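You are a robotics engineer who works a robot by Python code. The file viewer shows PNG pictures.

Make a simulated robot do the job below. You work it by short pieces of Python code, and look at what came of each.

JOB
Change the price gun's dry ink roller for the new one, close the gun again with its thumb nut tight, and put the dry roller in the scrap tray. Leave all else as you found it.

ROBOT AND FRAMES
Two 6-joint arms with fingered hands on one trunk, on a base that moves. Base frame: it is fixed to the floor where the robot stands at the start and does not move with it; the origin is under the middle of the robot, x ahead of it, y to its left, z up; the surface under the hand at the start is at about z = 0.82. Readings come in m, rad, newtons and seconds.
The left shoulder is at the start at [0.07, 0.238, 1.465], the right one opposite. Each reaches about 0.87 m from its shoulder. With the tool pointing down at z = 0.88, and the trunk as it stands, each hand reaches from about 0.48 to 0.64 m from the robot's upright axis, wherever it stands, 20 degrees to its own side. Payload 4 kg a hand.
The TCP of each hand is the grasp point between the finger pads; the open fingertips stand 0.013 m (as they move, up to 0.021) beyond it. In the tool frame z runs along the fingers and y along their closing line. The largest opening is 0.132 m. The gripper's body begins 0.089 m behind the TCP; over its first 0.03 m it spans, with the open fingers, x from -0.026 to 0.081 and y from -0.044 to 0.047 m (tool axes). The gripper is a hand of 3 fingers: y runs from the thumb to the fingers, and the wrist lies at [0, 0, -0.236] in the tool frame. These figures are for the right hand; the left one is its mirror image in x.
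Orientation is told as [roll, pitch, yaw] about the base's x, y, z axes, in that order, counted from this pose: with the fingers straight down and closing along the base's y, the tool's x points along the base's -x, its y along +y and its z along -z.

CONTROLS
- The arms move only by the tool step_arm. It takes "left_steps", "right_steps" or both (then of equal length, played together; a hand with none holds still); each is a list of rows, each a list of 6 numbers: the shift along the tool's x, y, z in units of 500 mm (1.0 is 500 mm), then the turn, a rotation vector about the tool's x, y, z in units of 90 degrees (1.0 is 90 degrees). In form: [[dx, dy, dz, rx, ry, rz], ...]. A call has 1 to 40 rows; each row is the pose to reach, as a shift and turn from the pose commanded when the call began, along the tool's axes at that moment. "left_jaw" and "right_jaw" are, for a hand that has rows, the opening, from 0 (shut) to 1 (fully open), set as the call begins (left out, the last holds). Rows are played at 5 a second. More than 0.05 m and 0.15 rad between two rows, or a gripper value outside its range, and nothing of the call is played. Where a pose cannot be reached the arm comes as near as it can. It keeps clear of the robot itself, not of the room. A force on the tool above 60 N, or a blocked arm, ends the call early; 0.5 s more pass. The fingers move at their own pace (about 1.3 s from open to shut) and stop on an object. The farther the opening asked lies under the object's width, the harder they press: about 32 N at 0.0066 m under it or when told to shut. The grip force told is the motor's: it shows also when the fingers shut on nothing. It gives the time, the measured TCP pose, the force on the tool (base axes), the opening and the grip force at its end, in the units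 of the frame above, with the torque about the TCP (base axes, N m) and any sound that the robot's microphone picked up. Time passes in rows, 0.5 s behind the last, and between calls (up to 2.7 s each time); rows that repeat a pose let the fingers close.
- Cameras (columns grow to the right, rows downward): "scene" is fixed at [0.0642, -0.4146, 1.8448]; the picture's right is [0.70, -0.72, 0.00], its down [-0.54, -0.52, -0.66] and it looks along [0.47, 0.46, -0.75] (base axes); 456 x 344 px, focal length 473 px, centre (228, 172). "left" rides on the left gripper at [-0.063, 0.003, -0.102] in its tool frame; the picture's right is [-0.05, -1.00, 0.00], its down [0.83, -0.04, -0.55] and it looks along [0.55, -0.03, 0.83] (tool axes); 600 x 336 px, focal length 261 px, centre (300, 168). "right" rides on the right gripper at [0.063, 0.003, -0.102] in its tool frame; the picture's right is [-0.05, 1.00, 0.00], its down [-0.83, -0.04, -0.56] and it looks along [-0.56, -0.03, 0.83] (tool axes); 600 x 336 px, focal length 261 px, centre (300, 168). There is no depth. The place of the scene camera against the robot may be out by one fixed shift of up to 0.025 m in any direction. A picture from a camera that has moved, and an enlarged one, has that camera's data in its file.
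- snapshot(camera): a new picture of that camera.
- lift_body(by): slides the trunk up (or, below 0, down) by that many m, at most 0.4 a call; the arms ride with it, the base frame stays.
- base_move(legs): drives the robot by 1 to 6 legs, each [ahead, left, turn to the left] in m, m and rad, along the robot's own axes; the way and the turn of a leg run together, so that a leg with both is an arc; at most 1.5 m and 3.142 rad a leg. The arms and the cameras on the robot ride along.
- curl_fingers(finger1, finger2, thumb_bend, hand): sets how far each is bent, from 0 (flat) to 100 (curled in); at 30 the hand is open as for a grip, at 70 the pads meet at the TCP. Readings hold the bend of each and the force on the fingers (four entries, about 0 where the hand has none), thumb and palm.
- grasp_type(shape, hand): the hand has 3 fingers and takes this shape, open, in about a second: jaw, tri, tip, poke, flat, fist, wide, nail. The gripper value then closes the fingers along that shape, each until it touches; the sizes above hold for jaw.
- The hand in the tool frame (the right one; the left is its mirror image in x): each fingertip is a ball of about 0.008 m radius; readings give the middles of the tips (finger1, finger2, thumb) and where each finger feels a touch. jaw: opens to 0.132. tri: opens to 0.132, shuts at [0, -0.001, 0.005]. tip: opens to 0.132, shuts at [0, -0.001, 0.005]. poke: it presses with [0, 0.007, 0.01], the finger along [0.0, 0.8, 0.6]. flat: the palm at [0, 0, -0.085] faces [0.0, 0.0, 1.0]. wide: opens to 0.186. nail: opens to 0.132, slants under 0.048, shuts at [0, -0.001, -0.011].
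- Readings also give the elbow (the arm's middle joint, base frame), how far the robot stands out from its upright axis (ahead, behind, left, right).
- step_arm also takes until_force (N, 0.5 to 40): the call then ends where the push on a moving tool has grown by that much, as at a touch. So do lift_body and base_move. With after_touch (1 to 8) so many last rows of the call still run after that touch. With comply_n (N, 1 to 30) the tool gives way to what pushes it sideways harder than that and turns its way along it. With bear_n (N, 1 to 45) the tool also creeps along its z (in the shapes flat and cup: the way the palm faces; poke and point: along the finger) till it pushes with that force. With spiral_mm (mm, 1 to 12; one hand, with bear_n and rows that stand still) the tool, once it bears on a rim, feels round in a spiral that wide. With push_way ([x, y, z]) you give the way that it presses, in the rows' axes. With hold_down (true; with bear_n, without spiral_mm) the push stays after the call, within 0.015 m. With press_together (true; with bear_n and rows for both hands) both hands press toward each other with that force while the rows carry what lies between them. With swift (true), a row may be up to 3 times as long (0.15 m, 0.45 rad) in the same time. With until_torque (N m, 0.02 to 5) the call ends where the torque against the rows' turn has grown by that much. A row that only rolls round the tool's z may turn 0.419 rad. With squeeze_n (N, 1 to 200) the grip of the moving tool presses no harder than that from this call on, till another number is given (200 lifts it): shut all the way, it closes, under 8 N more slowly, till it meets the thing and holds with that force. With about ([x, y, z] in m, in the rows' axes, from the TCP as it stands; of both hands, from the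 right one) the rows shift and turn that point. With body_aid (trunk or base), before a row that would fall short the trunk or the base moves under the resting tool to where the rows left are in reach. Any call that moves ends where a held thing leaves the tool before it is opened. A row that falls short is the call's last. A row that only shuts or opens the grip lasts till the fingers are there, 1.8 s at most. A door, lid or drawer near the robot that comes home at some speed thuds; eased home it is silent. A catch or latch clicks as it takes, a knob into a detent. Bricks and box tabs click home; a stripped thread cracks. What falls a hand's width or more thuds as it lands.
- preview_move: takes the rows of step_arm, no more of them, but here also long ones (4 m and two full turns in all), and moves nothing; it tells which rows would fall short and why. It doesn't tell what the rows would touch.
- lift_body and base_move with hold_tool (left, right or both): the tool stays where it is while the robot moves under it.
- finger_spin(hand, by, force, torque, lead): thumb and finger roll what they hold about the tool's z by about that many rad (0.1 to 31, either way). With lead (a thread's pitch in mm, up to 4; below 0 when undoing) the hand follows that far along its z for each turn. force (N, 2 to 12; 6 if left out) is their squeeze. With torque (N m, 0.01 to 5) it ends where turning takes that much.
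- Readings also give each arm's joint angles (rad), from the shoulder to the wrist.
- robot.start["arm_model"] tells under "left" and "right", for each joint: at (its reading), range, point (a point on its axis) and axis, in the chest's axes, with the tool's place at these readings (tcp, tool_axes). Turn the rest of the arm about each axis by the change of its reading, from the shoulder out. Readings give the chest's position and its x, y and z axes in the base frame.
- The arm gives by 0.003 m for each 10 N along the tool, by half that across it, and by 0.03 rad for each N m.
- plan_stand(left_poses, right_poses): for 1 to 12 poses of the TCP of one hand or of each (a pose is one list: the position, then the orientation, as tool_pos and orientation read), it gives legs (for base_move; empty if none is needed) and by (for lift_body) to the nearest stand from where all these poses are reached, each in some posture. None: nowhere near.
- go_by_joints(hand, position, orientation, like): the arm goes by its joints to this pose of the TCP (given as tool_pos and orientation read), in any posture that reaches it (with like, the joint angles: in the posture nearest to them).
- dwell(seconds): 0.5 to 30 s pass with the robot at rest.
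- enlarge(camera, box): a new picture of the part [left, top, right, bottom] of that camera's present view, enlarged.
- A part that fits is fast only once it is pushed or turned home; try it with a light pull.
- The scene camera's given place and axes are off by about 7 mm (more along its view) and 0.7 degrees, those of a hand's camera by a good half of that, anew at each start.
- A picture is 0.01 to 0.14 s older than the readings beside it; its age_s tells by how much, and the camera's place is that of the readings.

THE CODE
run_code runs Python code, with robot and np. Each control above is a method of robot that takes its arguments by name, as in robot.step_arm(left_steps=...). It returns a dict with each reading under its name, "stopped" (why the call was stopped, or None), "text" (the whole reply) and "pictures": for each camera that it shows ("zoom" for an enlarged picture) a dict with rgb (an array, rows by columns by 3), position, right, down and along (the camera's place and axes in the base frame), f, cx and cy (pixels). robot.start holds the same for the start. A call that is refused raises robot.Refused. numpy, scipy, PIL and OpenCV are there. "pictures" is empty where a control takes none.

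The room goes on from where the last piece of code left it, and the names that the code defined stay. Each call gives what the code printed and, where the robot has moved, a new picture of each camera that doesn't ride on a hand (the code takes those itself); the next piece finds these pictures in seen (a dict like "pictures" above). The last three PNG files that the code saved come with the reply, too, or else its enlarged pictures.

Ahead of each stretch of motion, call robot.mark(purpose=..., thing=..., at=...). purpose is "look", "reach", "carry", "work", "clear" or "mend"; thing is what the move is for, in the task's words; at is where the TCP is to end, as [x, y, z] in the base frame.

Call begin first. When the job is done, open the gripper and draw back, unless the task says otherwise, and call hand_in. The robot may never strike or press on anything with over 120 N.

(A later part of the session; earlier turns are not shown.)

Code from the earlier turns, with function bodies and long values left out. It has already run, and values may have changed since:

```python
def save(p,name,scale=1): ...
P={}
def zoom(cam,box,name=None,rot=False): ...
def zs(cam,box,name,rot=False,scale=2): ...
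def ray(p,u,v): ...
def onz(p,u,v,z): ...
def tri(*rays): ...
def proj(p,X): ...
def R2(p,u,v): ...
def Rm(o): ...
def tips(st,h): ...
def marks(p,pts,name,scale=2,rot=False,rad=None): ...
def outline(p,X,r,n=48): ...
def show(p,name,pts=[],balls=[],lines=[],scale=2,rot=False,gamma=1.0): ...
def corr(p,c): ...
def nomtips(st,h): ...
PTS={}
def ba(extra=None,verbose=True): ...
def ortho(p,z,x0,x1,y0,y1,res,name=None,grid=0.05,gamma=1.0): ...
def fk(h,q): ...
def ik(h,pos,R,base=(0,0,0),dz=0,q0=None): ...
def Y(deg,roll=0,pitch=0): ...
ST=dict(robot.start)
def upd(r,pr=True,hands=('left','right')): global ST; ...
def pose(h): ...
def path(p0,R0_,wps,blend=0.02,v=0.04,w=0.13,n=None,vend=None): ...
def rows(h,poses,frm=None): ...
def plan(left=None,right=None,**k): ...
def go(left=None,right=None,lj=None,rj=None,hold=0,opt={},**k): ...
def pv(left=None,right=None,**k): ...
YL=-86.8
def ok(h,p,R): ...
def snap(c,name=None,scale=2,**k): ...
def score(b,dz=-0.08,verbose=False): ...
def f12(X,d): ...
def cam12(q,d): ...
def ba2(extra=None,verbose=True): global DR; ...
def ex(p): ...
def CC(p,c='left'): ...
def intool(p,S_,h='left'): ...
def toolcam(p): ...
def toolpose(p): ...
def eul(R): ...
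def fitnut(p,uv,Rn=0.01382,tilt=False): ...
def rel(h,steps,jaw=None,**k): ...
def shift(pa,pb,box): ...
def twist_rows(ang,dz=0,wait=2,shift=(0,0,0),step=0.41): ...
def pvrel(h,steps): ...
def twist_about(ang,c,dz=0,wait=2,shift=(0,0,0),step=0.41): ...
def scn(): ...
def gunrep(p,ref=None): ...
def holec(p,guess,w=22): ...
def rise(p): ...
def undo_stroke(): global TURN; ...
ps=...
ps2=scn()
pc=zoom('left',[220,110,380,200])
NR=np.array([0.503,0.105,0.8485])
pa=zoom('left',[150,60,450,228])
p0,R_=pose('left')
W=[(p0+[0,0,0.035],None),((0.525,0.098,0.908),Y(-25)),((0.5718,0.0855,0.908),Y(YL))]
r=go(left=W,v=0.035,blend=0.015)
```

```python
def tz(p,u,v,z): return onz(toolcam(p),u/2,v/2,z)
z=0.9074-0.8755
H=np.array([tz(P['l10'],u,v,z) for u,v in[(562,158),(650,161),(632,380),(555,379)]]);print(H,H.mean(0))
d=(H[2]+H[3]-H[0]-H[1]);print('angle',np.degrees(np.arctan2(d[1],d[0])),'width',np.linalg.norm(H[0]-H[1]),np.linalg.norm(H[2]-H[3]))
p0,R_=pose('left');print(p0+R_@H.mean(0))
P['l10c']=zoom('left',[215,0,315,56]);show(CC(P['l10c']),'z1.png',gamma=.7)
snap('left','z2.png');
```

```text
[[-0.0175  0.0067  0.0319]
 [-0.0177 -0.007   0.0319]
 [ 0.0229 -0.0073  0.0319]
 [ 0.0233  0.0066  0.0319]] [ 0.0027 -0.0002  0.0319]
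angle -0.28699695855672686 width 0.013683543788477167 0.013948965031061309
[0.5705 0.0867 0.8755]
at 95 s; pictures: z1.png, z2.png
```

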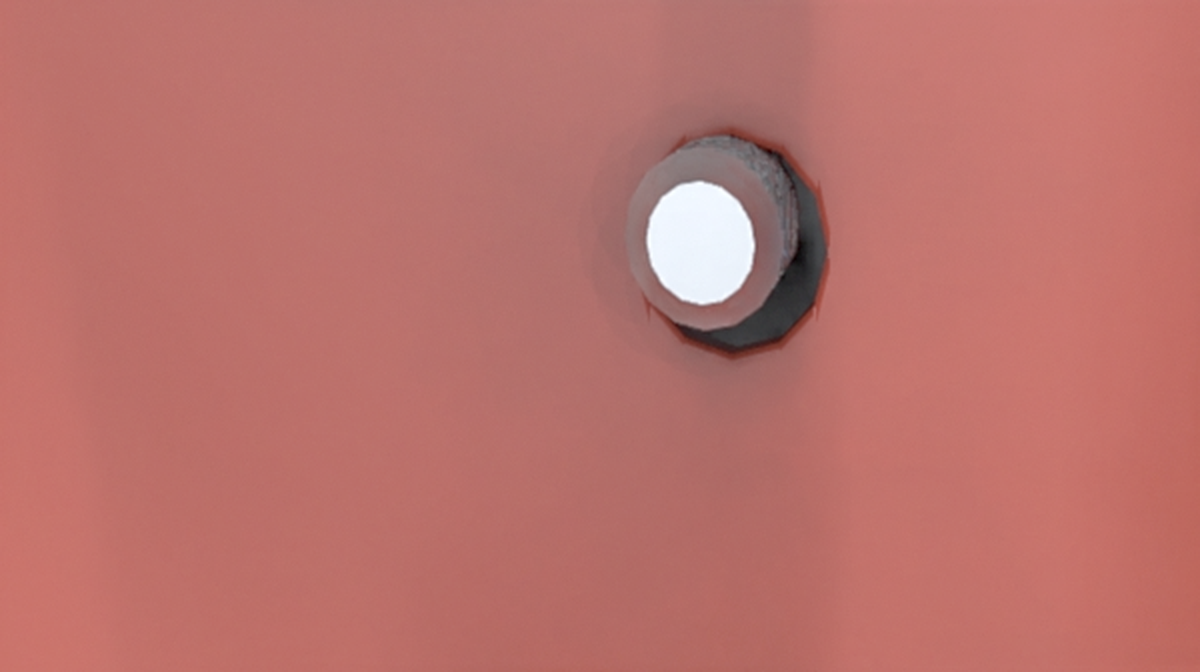

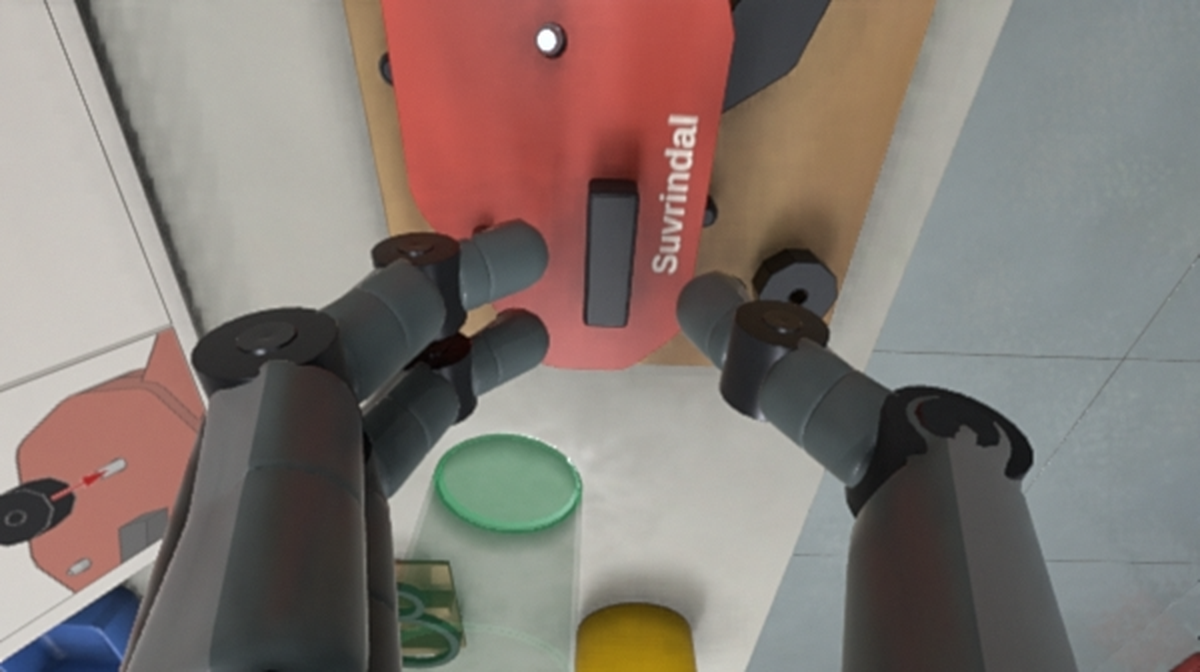

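```python
robot.mark(purpose='reach',thing='cover',at=[0.5707,0.0855,0.8785])
r=rel('left',[(0.0005,0,0.005),(0.0012,0,0.015),(0.0015,0,0.024),(0.0015,0,0.0288)],jaw=0.024)
r=rel('left',[(0,0,0)]*2,jaw=0,squeeze_n=16);print(r['left_fingertips'])
GRIP_COVER=pose('left');STG=dict(ST)
P['l11']=snap('left','z1.png')
P['l11c']=zoom('left',[205,0,305,56]);show(CC(P['l11c']),'z2.png',gamma=.7)
P['s11']=scn();show(CC(P['s11'],'scene'),'z3.png',gamma=.7)
```

```text
t 96.3 stopped: None
  left [0.5696, 0.0863, 0.8782] [  0.   -0.1 -86.9] F [-0.2, 0.8, 0.2] T [0.02, 0.02, -0.01] w 0.0234 g 0.0 ff [0.0, 0.0, 0.0, 0.1, 0.0, 0.0]
  > left joints allow a turn about the tool's z of: [2.967, -2.967]
t 97.6 stopped: None
  left [0.5697, 0.0864, 0.8781] [  0.    0.  -86.9] F [0.8, -0.3, 0.2] T [-0.05, 0.01, 0.02] w 0.0099 g 15.3 ff [7.1, 7.8, 0.1, 0.0, 14.1, 0.0]
  > left joints allow a turn about the tool's z of: [2.967, -2.967]
[[-0.0116, 0.0134, 0.0048], [0.0122, 0.0134, 0.0052], [-0.0001, -0.013, 0.0046]]
at 98 s; pictures: scene, z1.png, z2.png, z3.png
```

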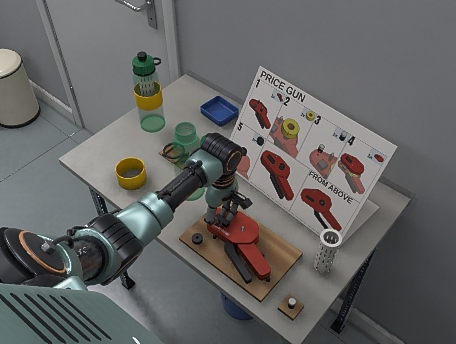

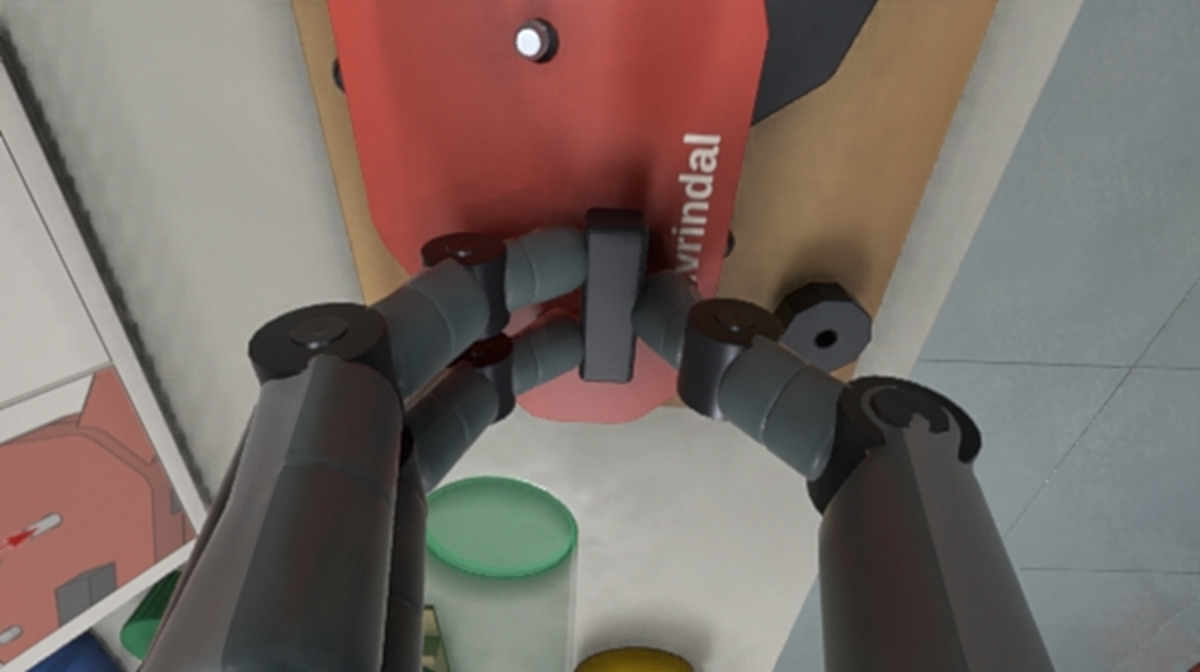

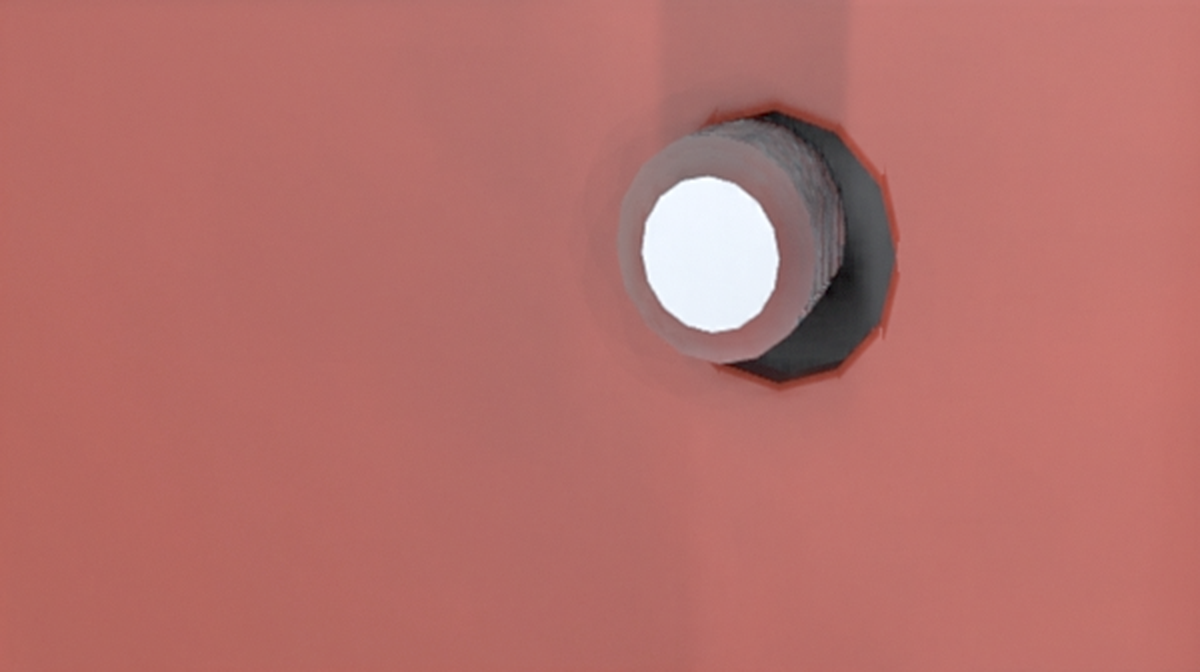

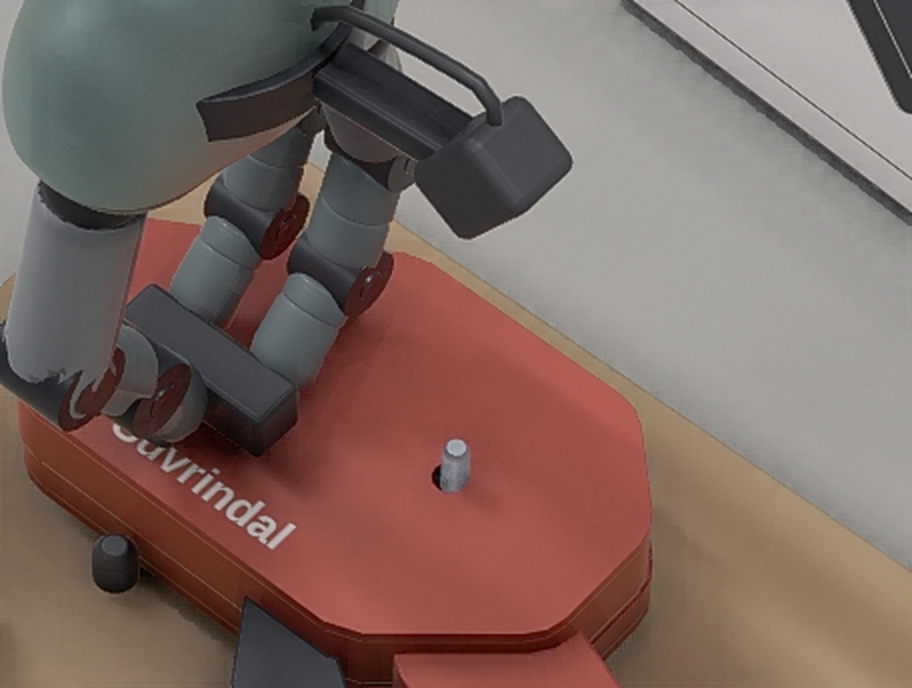

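```python
robot.mark(purpose='carry',thing='cover',at=[0.484,0.262,0.851])
r=rel('left',[(0,0,-z) for z in(0.002,0.006,0.012,0.020,0.031,0.041,0.046)])
UP_COVER=pose('left')
P['l12']=snap('left','z1.png')
P['l12c']=zoom('left',[205,0,305,56]);show(CC(P['l12c']),'z2.png',gamma=.7)
P['s12']=scn();show(CC(P['s12'],'scene'),'z3.png',gamma=.7)
```

```text
t 99.4 stopped: None
  left [0.5711, 0.0862, 0.9243] [  0.    0.  -86.9] F [0.6, -0.6, 0.0] T [0.02, 0.0, -0.01] w 0.0098 g 15.4 ff [6.9, 7.7, 0.1, 0.0, 14.6, 0.0]
  > left joints allow a turn about the tool's z of: [2.967, -2.967]
at 99 s; pictures: scene, z1.png, z2.png, z3.png
```

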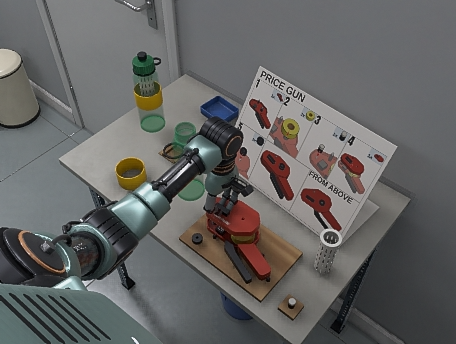

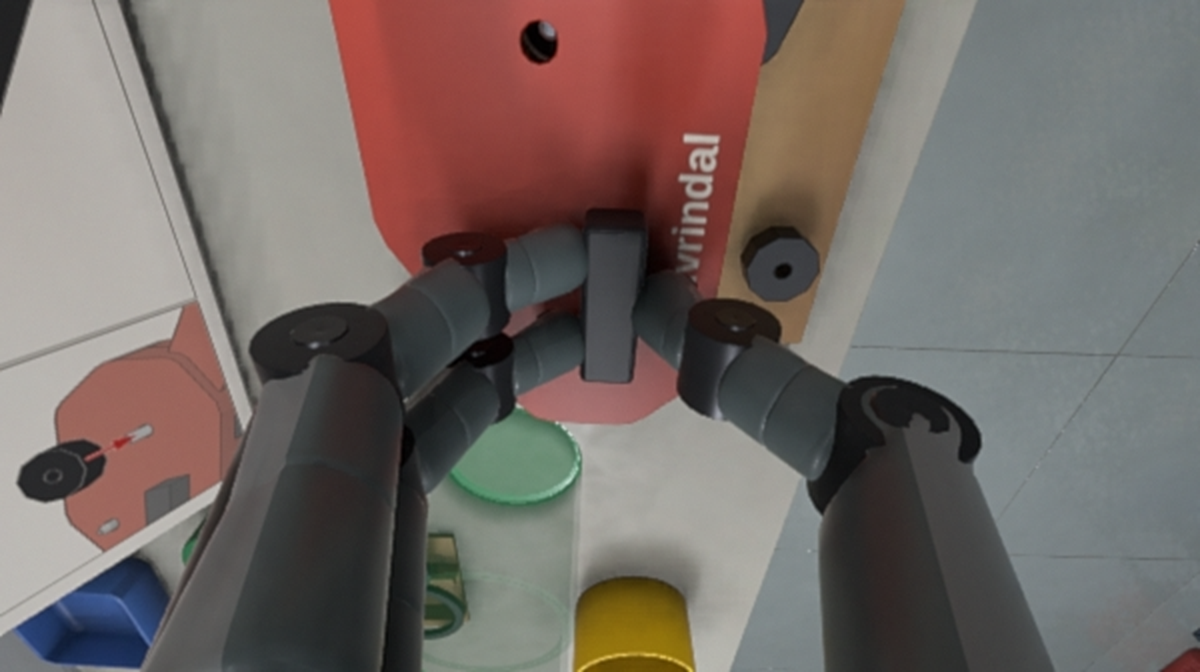

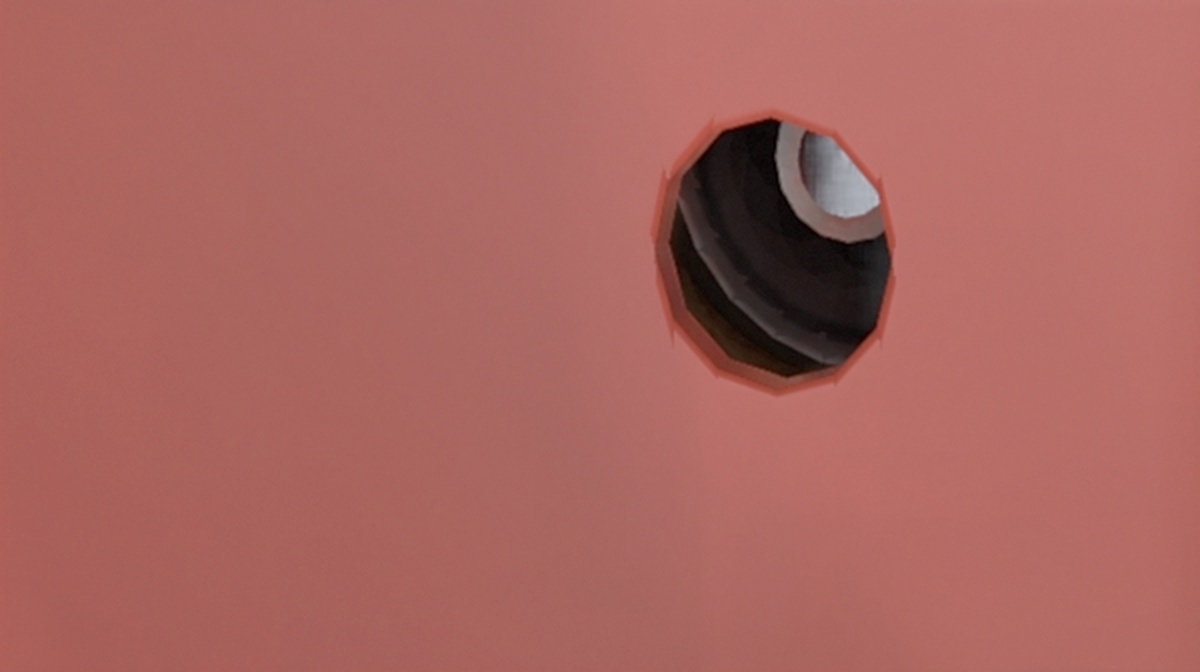

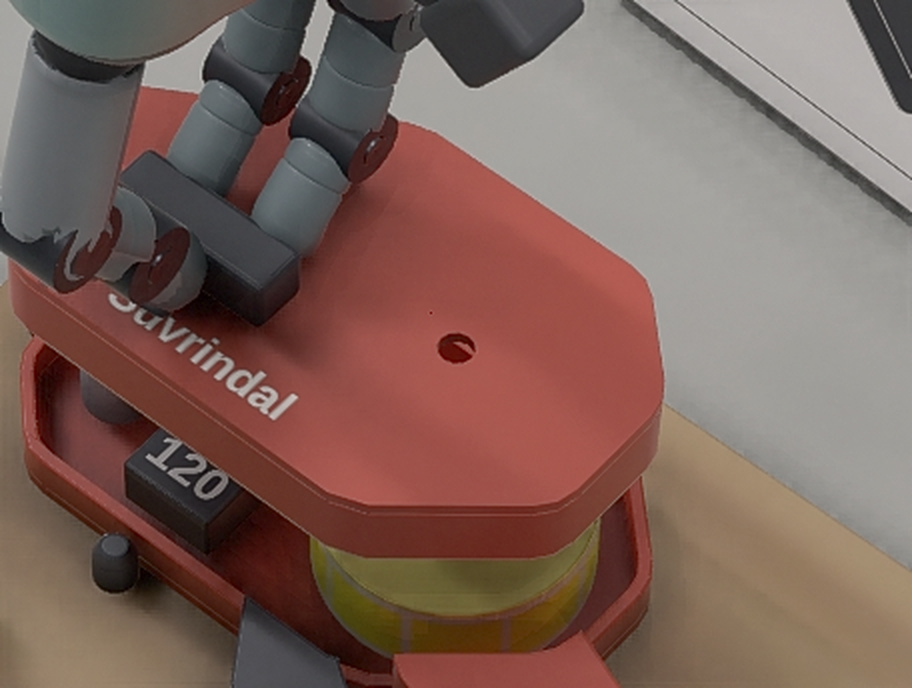

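```python
p0,R_=pose('left')
CR=np.array([0.484,0.262,0.855])
W=[((0.50,0.15,0.924),None),((CR[0],CR[1],0.905),None),(CR+[0,0,0.005],None)]
pv(left=W,v=0.035,blend=0.03)
r=go(left=W,v=0.035,blend=0.03)
r=rel('left',[(0,0,0.002*i) for i in range(1,6)],until_force=2.5)
COVREST=pose('left')
P['l13']=snap('left','z1.png')
P['l13c']=zoom('left',[205,0,305,56])
P['s13']=zoom('scene',[195,190,271,247]);show(CC(P['s13'],'scene'),'z2.png',gamma=.7)
P['s13b']=zoom('scene',[110,150,230,240]);show(CC(P['s13b'],'scene'),'z3.png',gamma=.7)
```

```text
every row is in reach
left fingertips at the last pose, as now bent (base frame): [[0.498, 0.251, 0.855], [0.497, 0.275, 0.855], [0.471, 0.262, 0.856]]
t 101.7 stopped: None
  left [0.4839, 0.2632, 0.8598] [  0.   -0.1 -86.9] F [0.7, -0.8, 0.0] T [0.04, 0.01, 0.0] w 0.0098 g 15.9 ff [6.9, 7.7, 0.0, 0.0, 14.5, 0.0]
  > left joints allow a turn about the tool's z of: [2.618, -3.142]
t 103.2 stopped: stopped in row 5 (left hand): the force on the tool changed by as much as was asked; the commanded pose now lies on the row's line, as far along as the tool got
  left [0.4848, 0.2629, 0.8536] [  0.1  -0.1 -87. ] F [1.1, -0.7, 0.1] T [-0.02, -0.03, 0.0] w 0.0097 g 15.8 ff [7.6, 8.0, 0.0, 0.0, 15.4, 0.0]
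  > left joints allow a turn about the tool's z of: [2.618, -3.142]
  > stopped in row 5 (left hand): the force on the tool changed by as much as was asked; the commanded pose now lies on the row's line, as far along as the tool got
at 103 s; pictures: scene, z1.png, z2.png, z3.png
```

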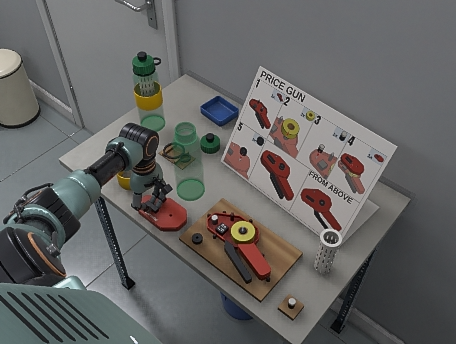

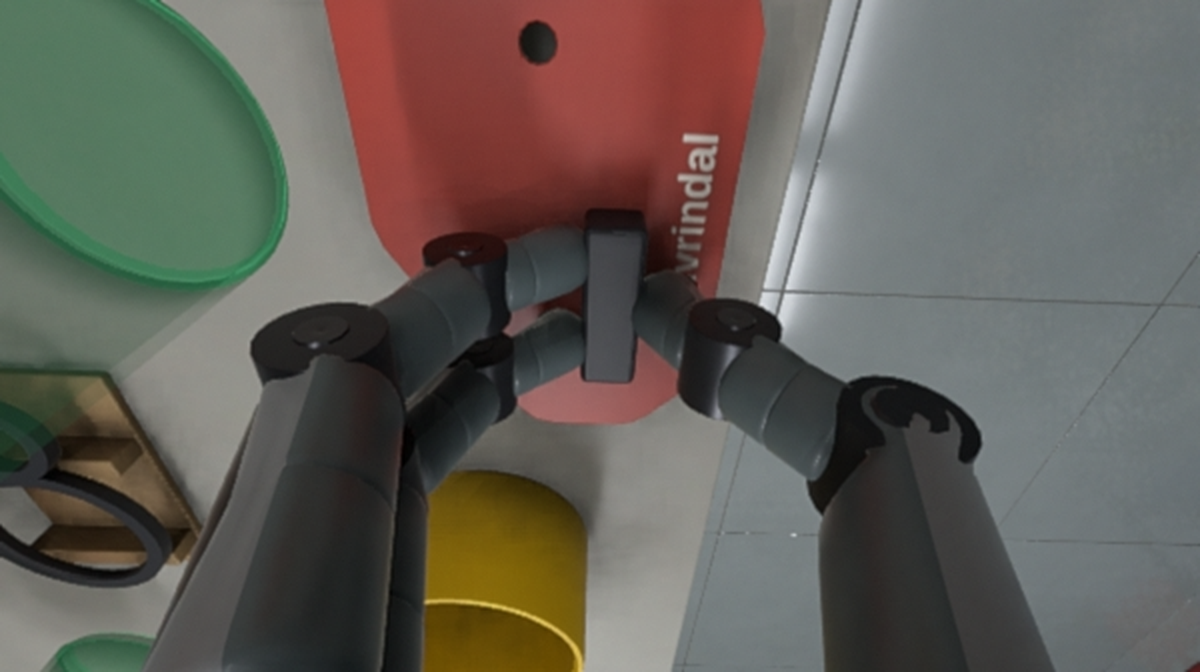

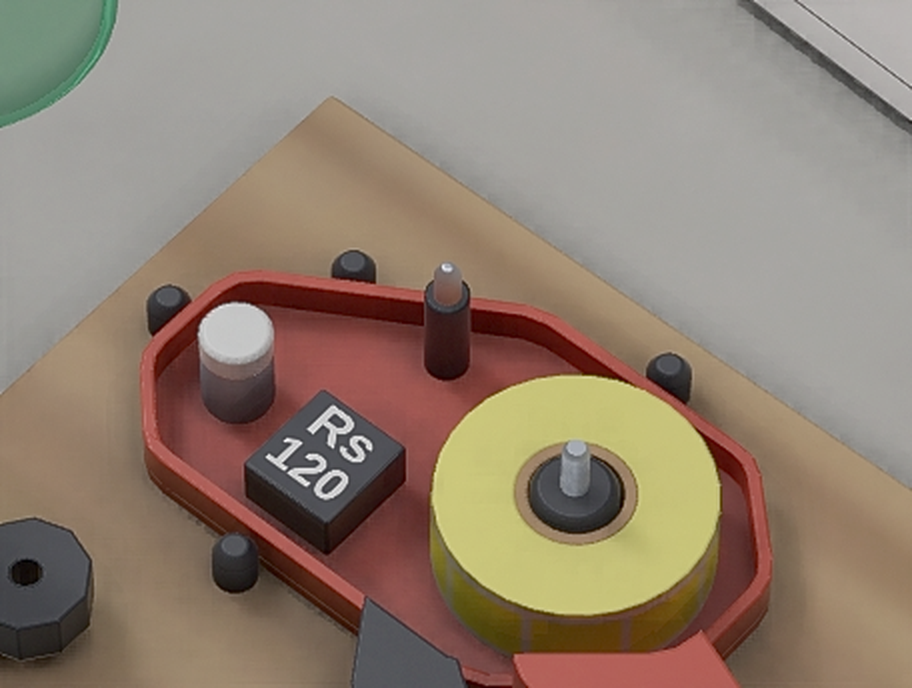

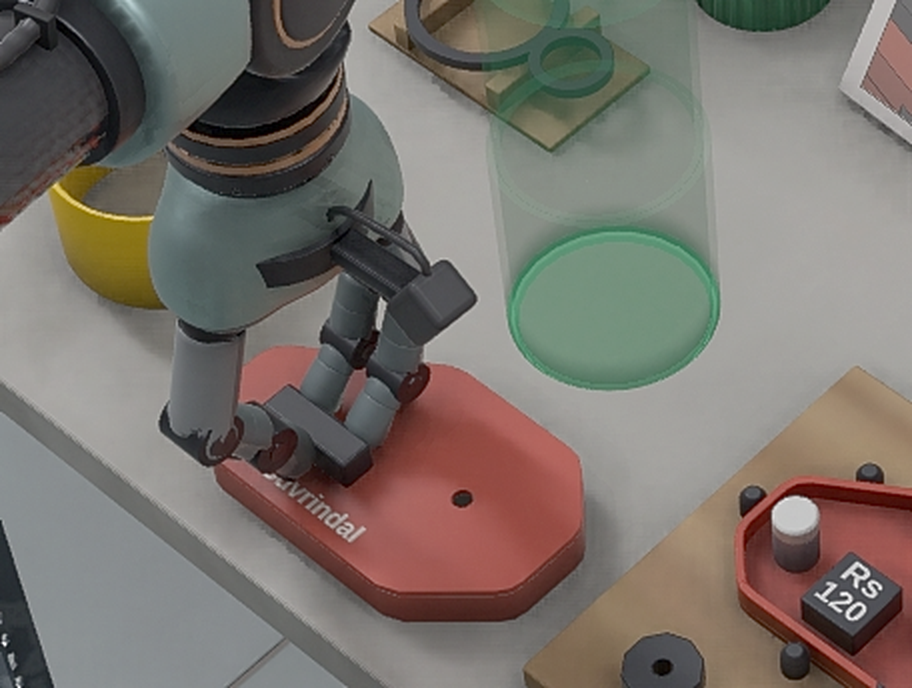

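```python
q=CC(P['s13'],'scene')
b=onz(q,238/2,394/2,0.834);print('base',b,'top',tri(R2(q,236,331),(b,np.array([0,0,1.]))))
print('top@.859',onz(q,236/2,331/2,0.859))
for n,uv,z in[('stud',(575,448),.8753),('pin',(447,268),.870),('head corners',(325,391),.850),('h',(246,464),.85),('h',(327,520),.85),('h',(405,450),.85),('head bottom',(327,552),.834),('rim',(145,360),.843),('rim',(145,440),.843),('rim',(240,275),.843),('rim',(530,312),.843)]:
    print(n,onz(q,uv[0]/2,uv[1]/2,z))
print('dia',74/2/q['f']*((b-q['position'])@q['along']))
print('new',PTS['roller'])
q=CC(P['l_rol2']);a=[onz(q,u/2,v/2,0.857) for u,v in[(474,190),(805,160),(620,377)]];print(a,np.linalg.norm(a[0]-a[1]))
```

```text
base [0.5712 0.1135 0.834 ] top (array([0.5712, 0.1134, 0.8572]), [4.5355099309375395e-05, 4.535509930939722e-05])
top@.859 [0.5703 0.1124 0.859 ]
stud [0.5906 0.0329 0.8753]
pin [0.6078 0.0864 0.87  ]
head corners [0.577  0.0925 0.85  ]
h [0.5522 0.0911 0.85  ]
h [0.5542 0.069  0.85  ]
h [0.5782 0.0697 0.85  ]
head bottom [0.556 0.071 0.834]
rim [0.559  0.1294 0.843 ]
rim [0.5447 0.1144 0.843 ]
rim [0.5892 0.131  0.843 ]
rim [0.6263 0.0792 0.843 ]
dia 0.01598775102216749
new [ 0.5318 -0.174   0.8582]
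[array([ 0.5322, -0.1661,  0.857 ]), array([ 0.5323, -0.1818,  0.857 ]), array([ 0.5236, -0.1736,  0.857 ])] 0.015679762817248658
at 103 s; pictures: none, as the robot has not moved
```

```python
YR=-72
p0,R_=pose('left')
robot.mark(purpose='clear',thing='cover',at=list(p0+[0,0,0.035]))
r=rel('left',[(0,0,0)],jaw=0.027)
P['l14']=snap('left');P['l14c']=zoom('left',[205,0,305,56])
robot.mark(purpose='reach',thing='dry ink roller',at=[0.5712,0.1134,0.858])
W=[(p0+[0,0,0.04],None),((0.505,0.16,0.90),Y(-80)),((0.5712,0.1134,0.895),Y(YR)),((0.5712,0.1134,0.882),Y(YR))]
r=go(left=W,v=0.038,blend=0.02)
P['l15']=snap('left','z1.png')
P['l15a']=zoom('left',[255,110,355,166]);show(CC(P['l15a']),'z2.png',gamma=.9,pts=[(0.5712,0.1134,0.858)])
P['s15']=zoom('scene',[195,190,271,247]);show(CC(P['s15'],'scene'),'z3.png',gamma=.7)
```

```text
t 104.4 stopped: None
  left [0.4845, 0.2629, 0.8537] [  0.   -0.1 -86.9] F [0.2, -1.2, -0.1] T [0.03, 0.0, -0.03] w 0.0262 g 0.1 ff [0.0, 0.1, 0.0, 0.0, 0.1, 0.1]
  > left joints allow a turn about the tool's z of: [2.618, -3.142]
t 106.5 stopped: None
  left [0.5705, 0.1147, 0.8838] [  0.2  -0.1 -72.2] F [1.0, -0.2, -0.5] T [-0.02, -0.01, 0.01] w 0.0262 g 0.1 ff [0.0, 0.0, 0.0, 0.0, 0.1, 0.0]
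  > left joints allow a turn about the tool's z of: [3.142, -2.793]
at 106 s; pictures: scene, z1.png, z2.png, z3.png
```

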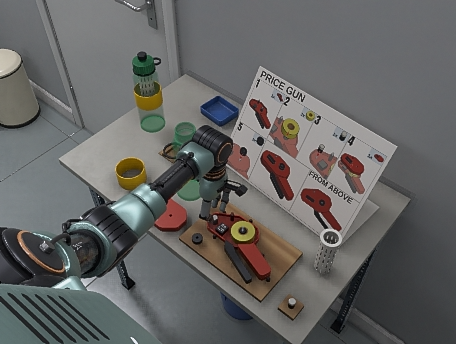

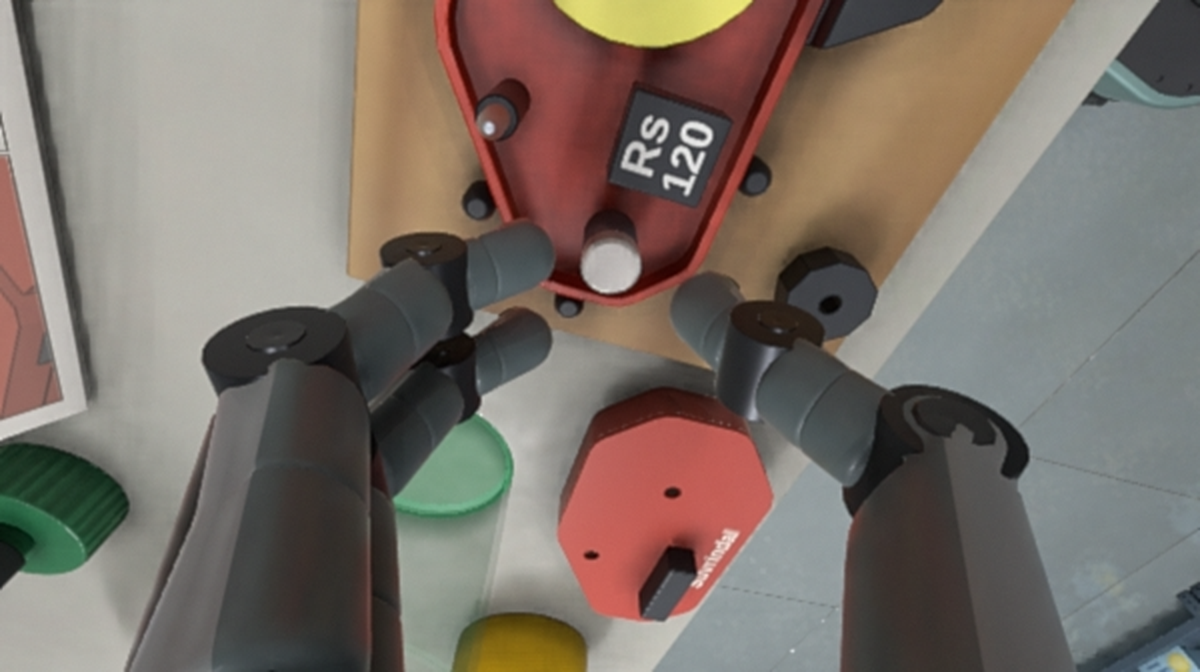

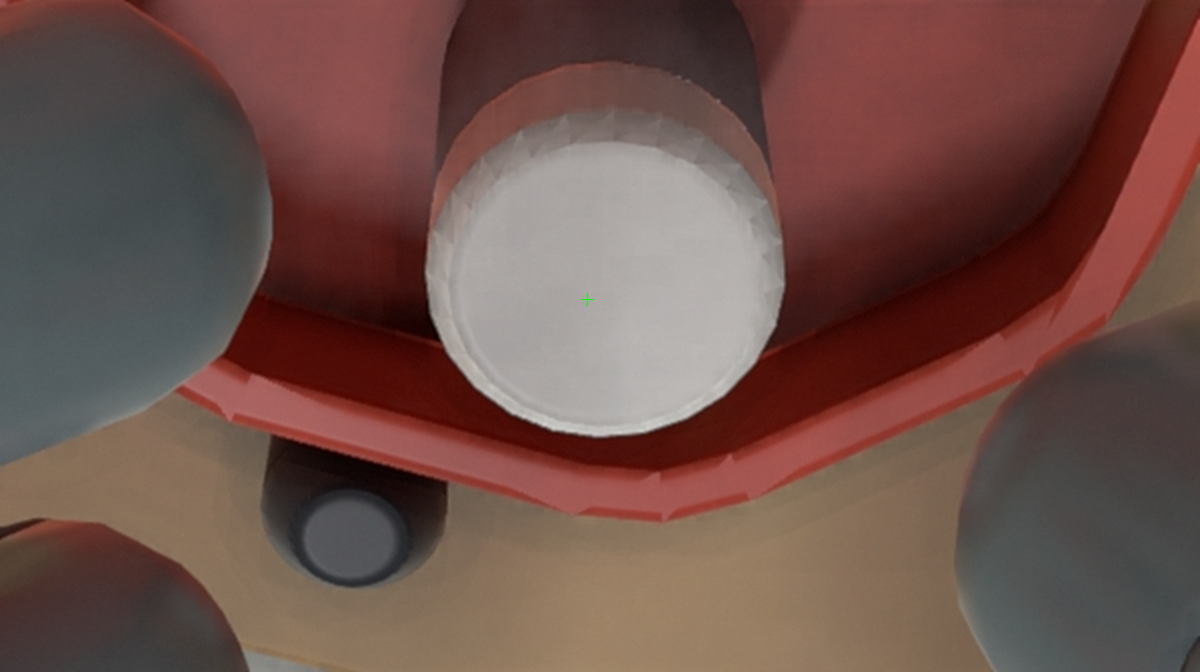

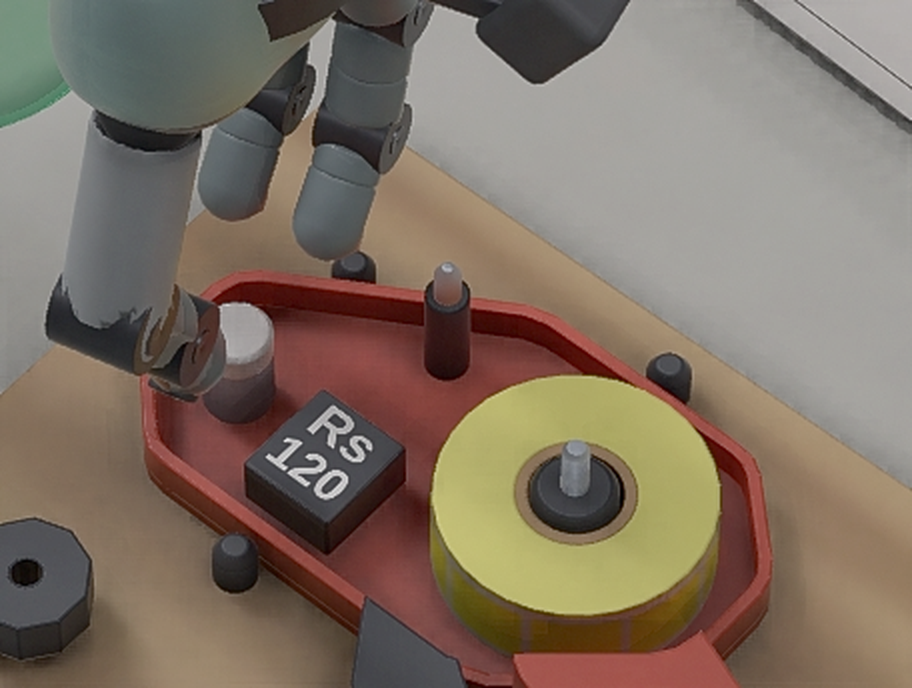

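```python
p0,R_=pose('left');pt,Rt=toolpose(P['l15a']);print(p0,pt)
X,e=tri((lambda o,d:(pt+Rt@o,Rt@d))(*R2(toolcam(P['l15a']),604,283)),R2(CC(P['s13'],'scene'),236,331));print(X,e)
zc=(p0[2]+pt[2])/2-0.8578
c=tz(P['l15a'],604,283,zc);print(c,'dia',np.linalg.norm(tz(P['l15a'],426,270,zc+.001)-tz(P['l15a'],785,270,zc+.001)))
d=c-np.array([0.0003,0.0024,0.0003])
r=rel('left',[(d[0]*.5,d[1]*.5,d[2]*.2),(d[0],d[1],d[2]*.55),(d[0],d[1],d[2]*.87),tuple(d)],jaw=0.022)
P['l16a']=zoom('left',[255,115,355,185]);show(CC(P['l16a']),'z1.png',gamma=.9)
r=rel('left',[(0,0,0)]*2,jaw=0,squeeze_n=8);print(r['left_fingertips'])
GRIP_ROLL=pose('left')
P['l17a']=zoom('left',[255,115,355,185]);show(CC(P['l17a']),'z2.png',gamma=.9)
P['l17']=snap('left')
P['s17']=zoom('scene',[195,190,271,247]);show(CC(P['s17'],'scene'),'z3.png',gamma=.7)
```

```text
[0.5705 0.1147 0.8838] [0.5708 0.1129 0.8823]
[0.5708 0.1127 0.8579] [0.00025354503563636196, 0.0002535450356362796]
[-0.     -0.0002  0.0252] dia 0.016180486552756352
t 107.5 stopped: None
  left [0.568, 0.1113, 0.8589] [  0.2  -0.1 -72.3] F [0.1, -0.3, 0.9] T [0.01, 0.03, 0.02] w 0.0214 g 0.1 ff [0.0, 0.1, 0.0, 0.0, 0.3, 0.1]
  > left joints allow a turn about the tool's z of: [3.142, -2.793]
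t 109.0 stopped: None
  left [0.5677, 0.1116, 0.8585] [  0.2  -0.1 -72.3] F [0.2, -0.2, 0.8] T [0.05, 0.01, 0.02] w 0.0069 g 6.1 ff [2.3, 3.7, 0.0, 0.0, 5.0, 0.1]
  > left joints allow a turn about the tool's z of: [3.142, -2.793]
[[-0.0123, 0.0097, 0.0048], [0.0118, 0.0132, 0.005], [0.0, -0.011, 0.004]]
at 109 s; pictures: scene, z1.png, z2.png, z3.png
```

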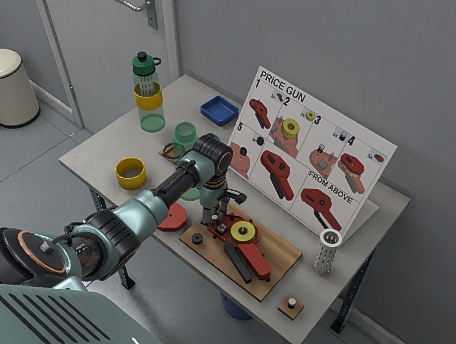

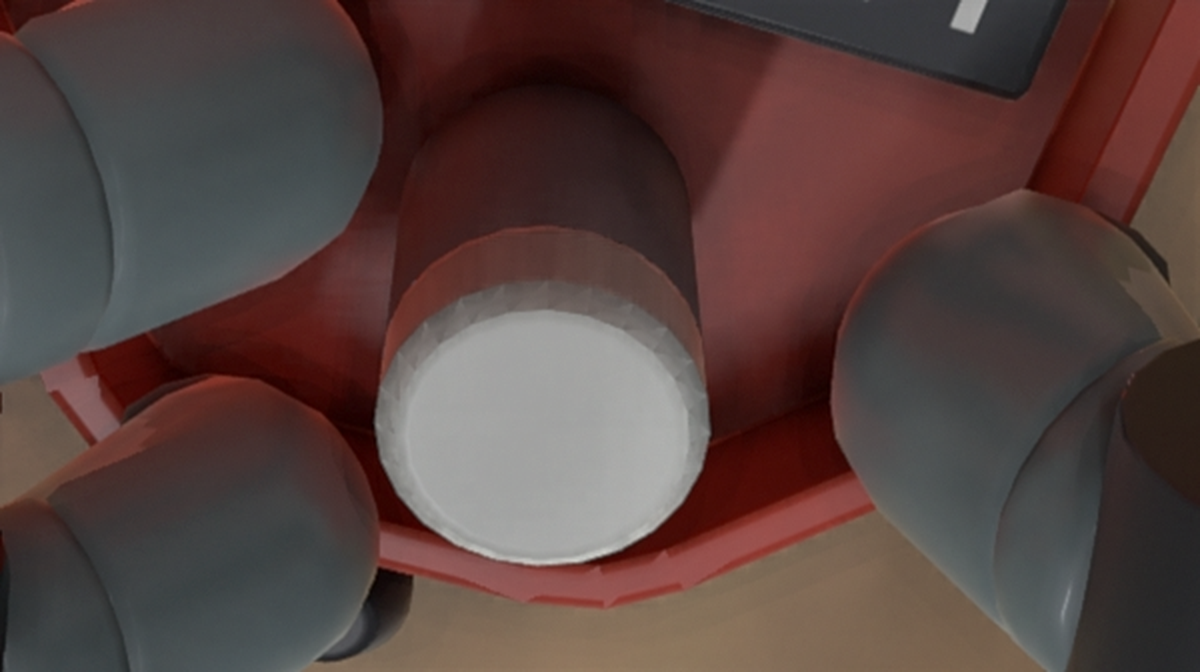

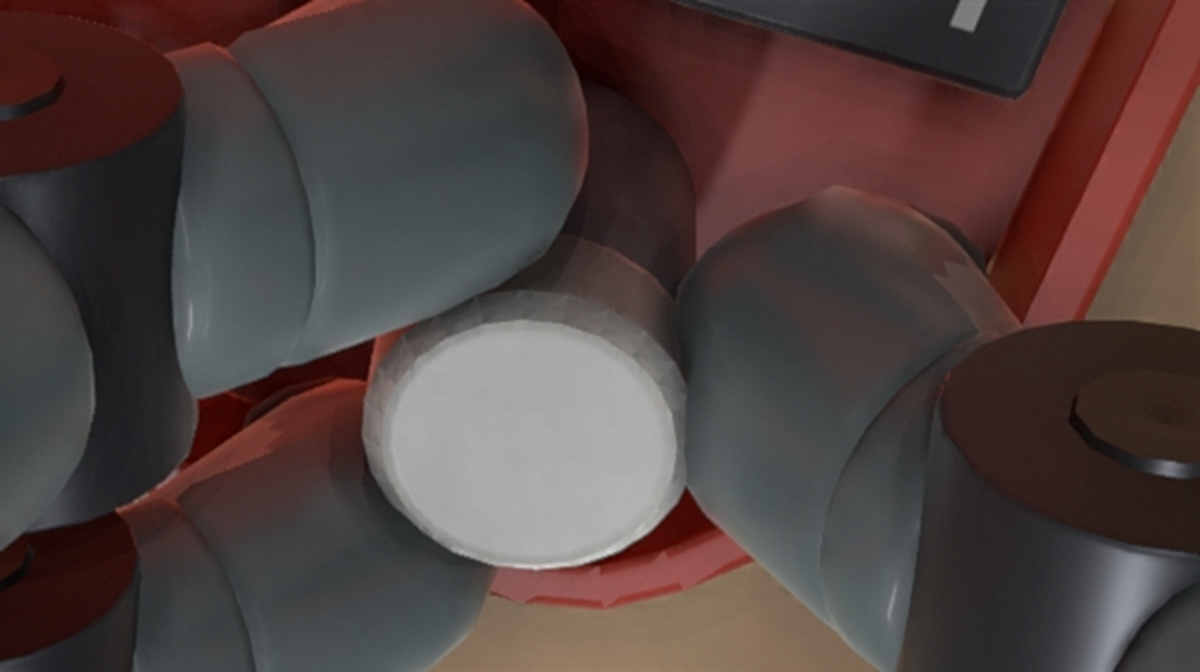

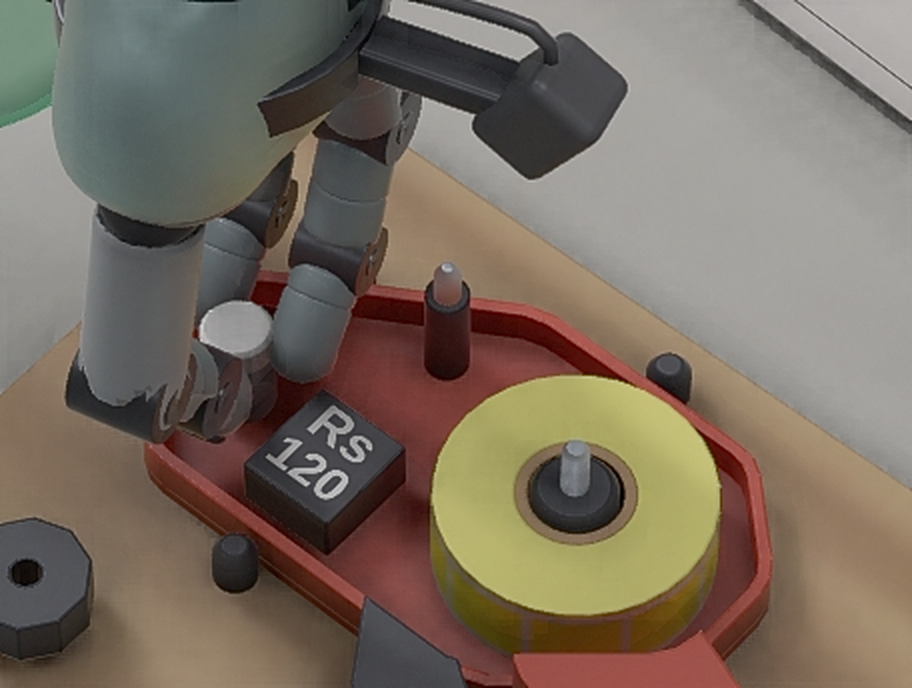

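```python
print(tz(P['l16a'],547,434,0.0005),tz(P['l17a'],532,442,0.0005))
robot.mark(purpose='carry',thing='dry ink roller',at=[0.622,-0.055,0.855])
r=rel('left',[(0,0,-z) for z in(0.002,0.006,0.012,0.020,0.028,0.033)]);print(r['left_fingertips'])
UP_ROLL=pose('left')
P['l18']=snap('left','z1.png')
P['l18a']=zoom('left',[245,85,365,180]);show(CC(P['l18a']),'z2.png',gamma=.8)
P['s18']=zoom('scene',[185,180,261,237]);show(CC(P['s18'],'scene'),'z3.png',gamma=.7)
```

```text
[0.0015 0.0029 0.0005] [0.0019 0.0036 0.0005]
t 110.6 stopped: None
  left [0.568, 0.1122, 0.8905] [  0.2  -0.1 -72.2] F [-0.1, -0.2, -0.3] T [0.0, -0.01, -0.02] w 0.0069 g 7.2 ff [2.7, 4.7, 0.0, 0.0, 6.4, 0.0]
  > left joints allow a turn about the tool's z of: [3.142, -2.793]
[[-0.012, 0.0095, 0.004], [0.0117, 0.0121, 0.0047], [0.0, -0.011, 0.004]]
at 111 s; pictures: scene, z1.png, z2.png, z3.png
```

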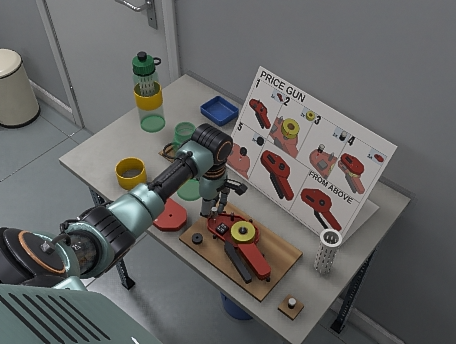

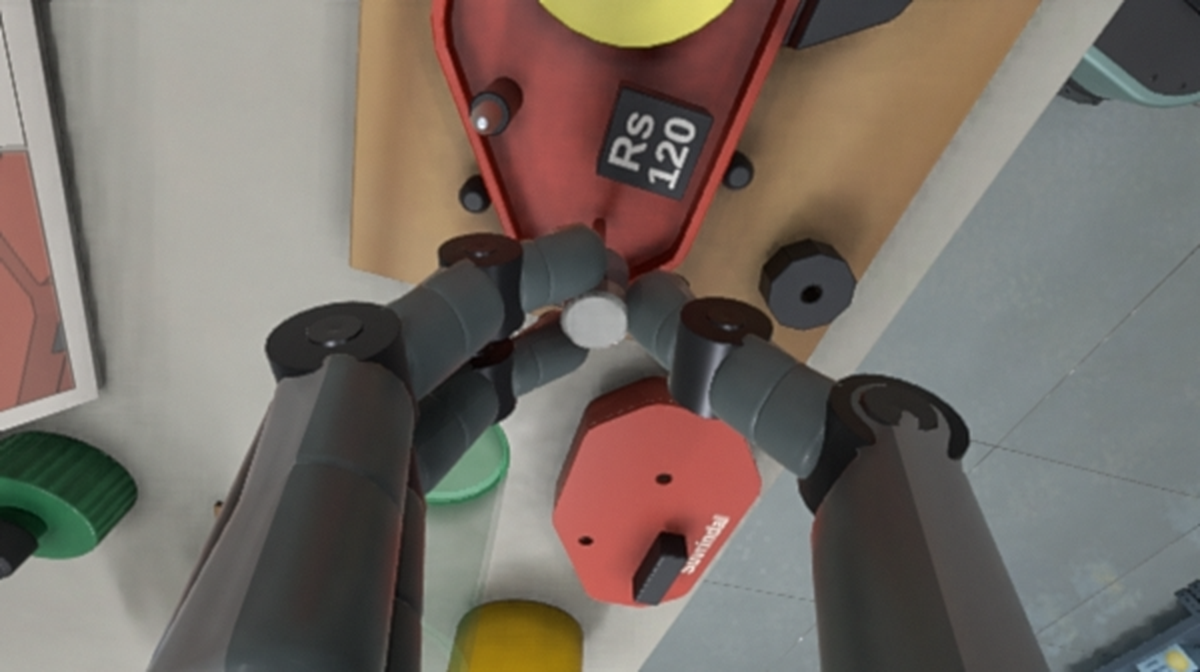

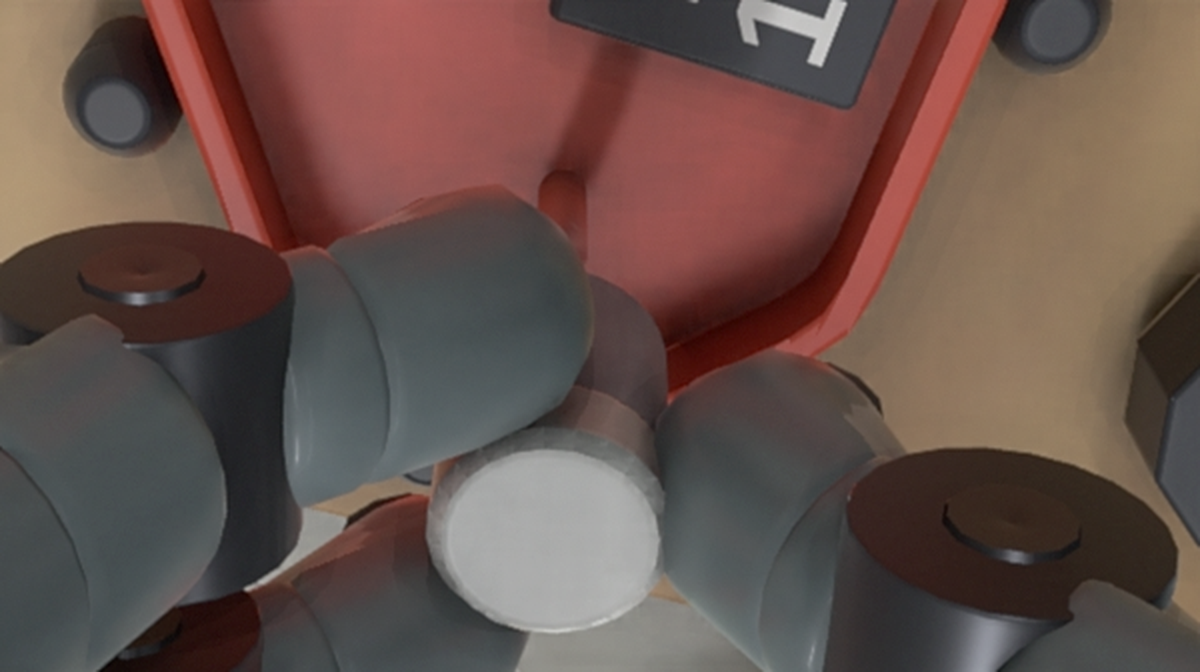

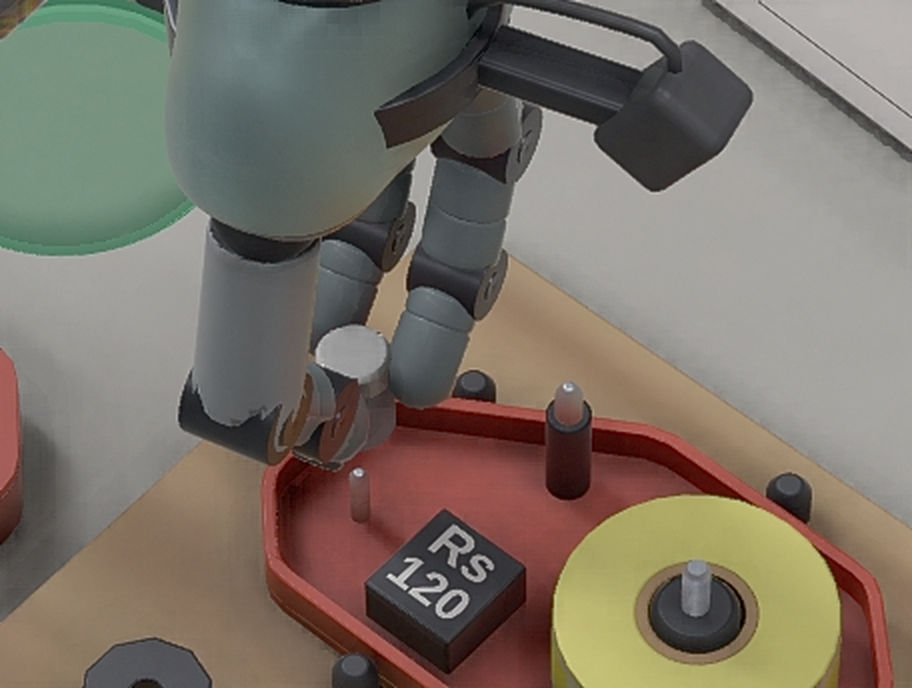

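```python
P['s18b']=zoom('scene',[175,190,345,320])
ortho(CC(P['s18b'],'scene'),0.850,0.44,0.70,-0.22,0.18,0.0004,'z1.png',grid=0.02,gamma=.7)
q=CC(P['s18'],'scene')
b=onz(q,360.5/2,516/2,0.834);print('pin base',b,'tip',tri(R2(q,359,471),(b,np.array([0,0,1.]))))
pt,Rt=toolpose(P['l18a']);print(pt,UP_ROLL[0])
o,d=R2(toolcam(P['l18a']),562,192);print(tri((pt+Rt@o,Rt@d),R2(q,360.5,516)))
```

```text
pin base [0.5712 0.1127 0.834 ] tip (array([0.5712, 0.1127, 0.8506]), [2.223111087985484e-05, 2.2231110879857668e-05])
[0.568  0.1111 0.8914] [0.568  0.1122 0.8905]
(array([0.5706, 0.1122, 0.8352]), [0.00014625643883802244, 0.00014625643883807804])
at 111 s; pictures: z1.png
```

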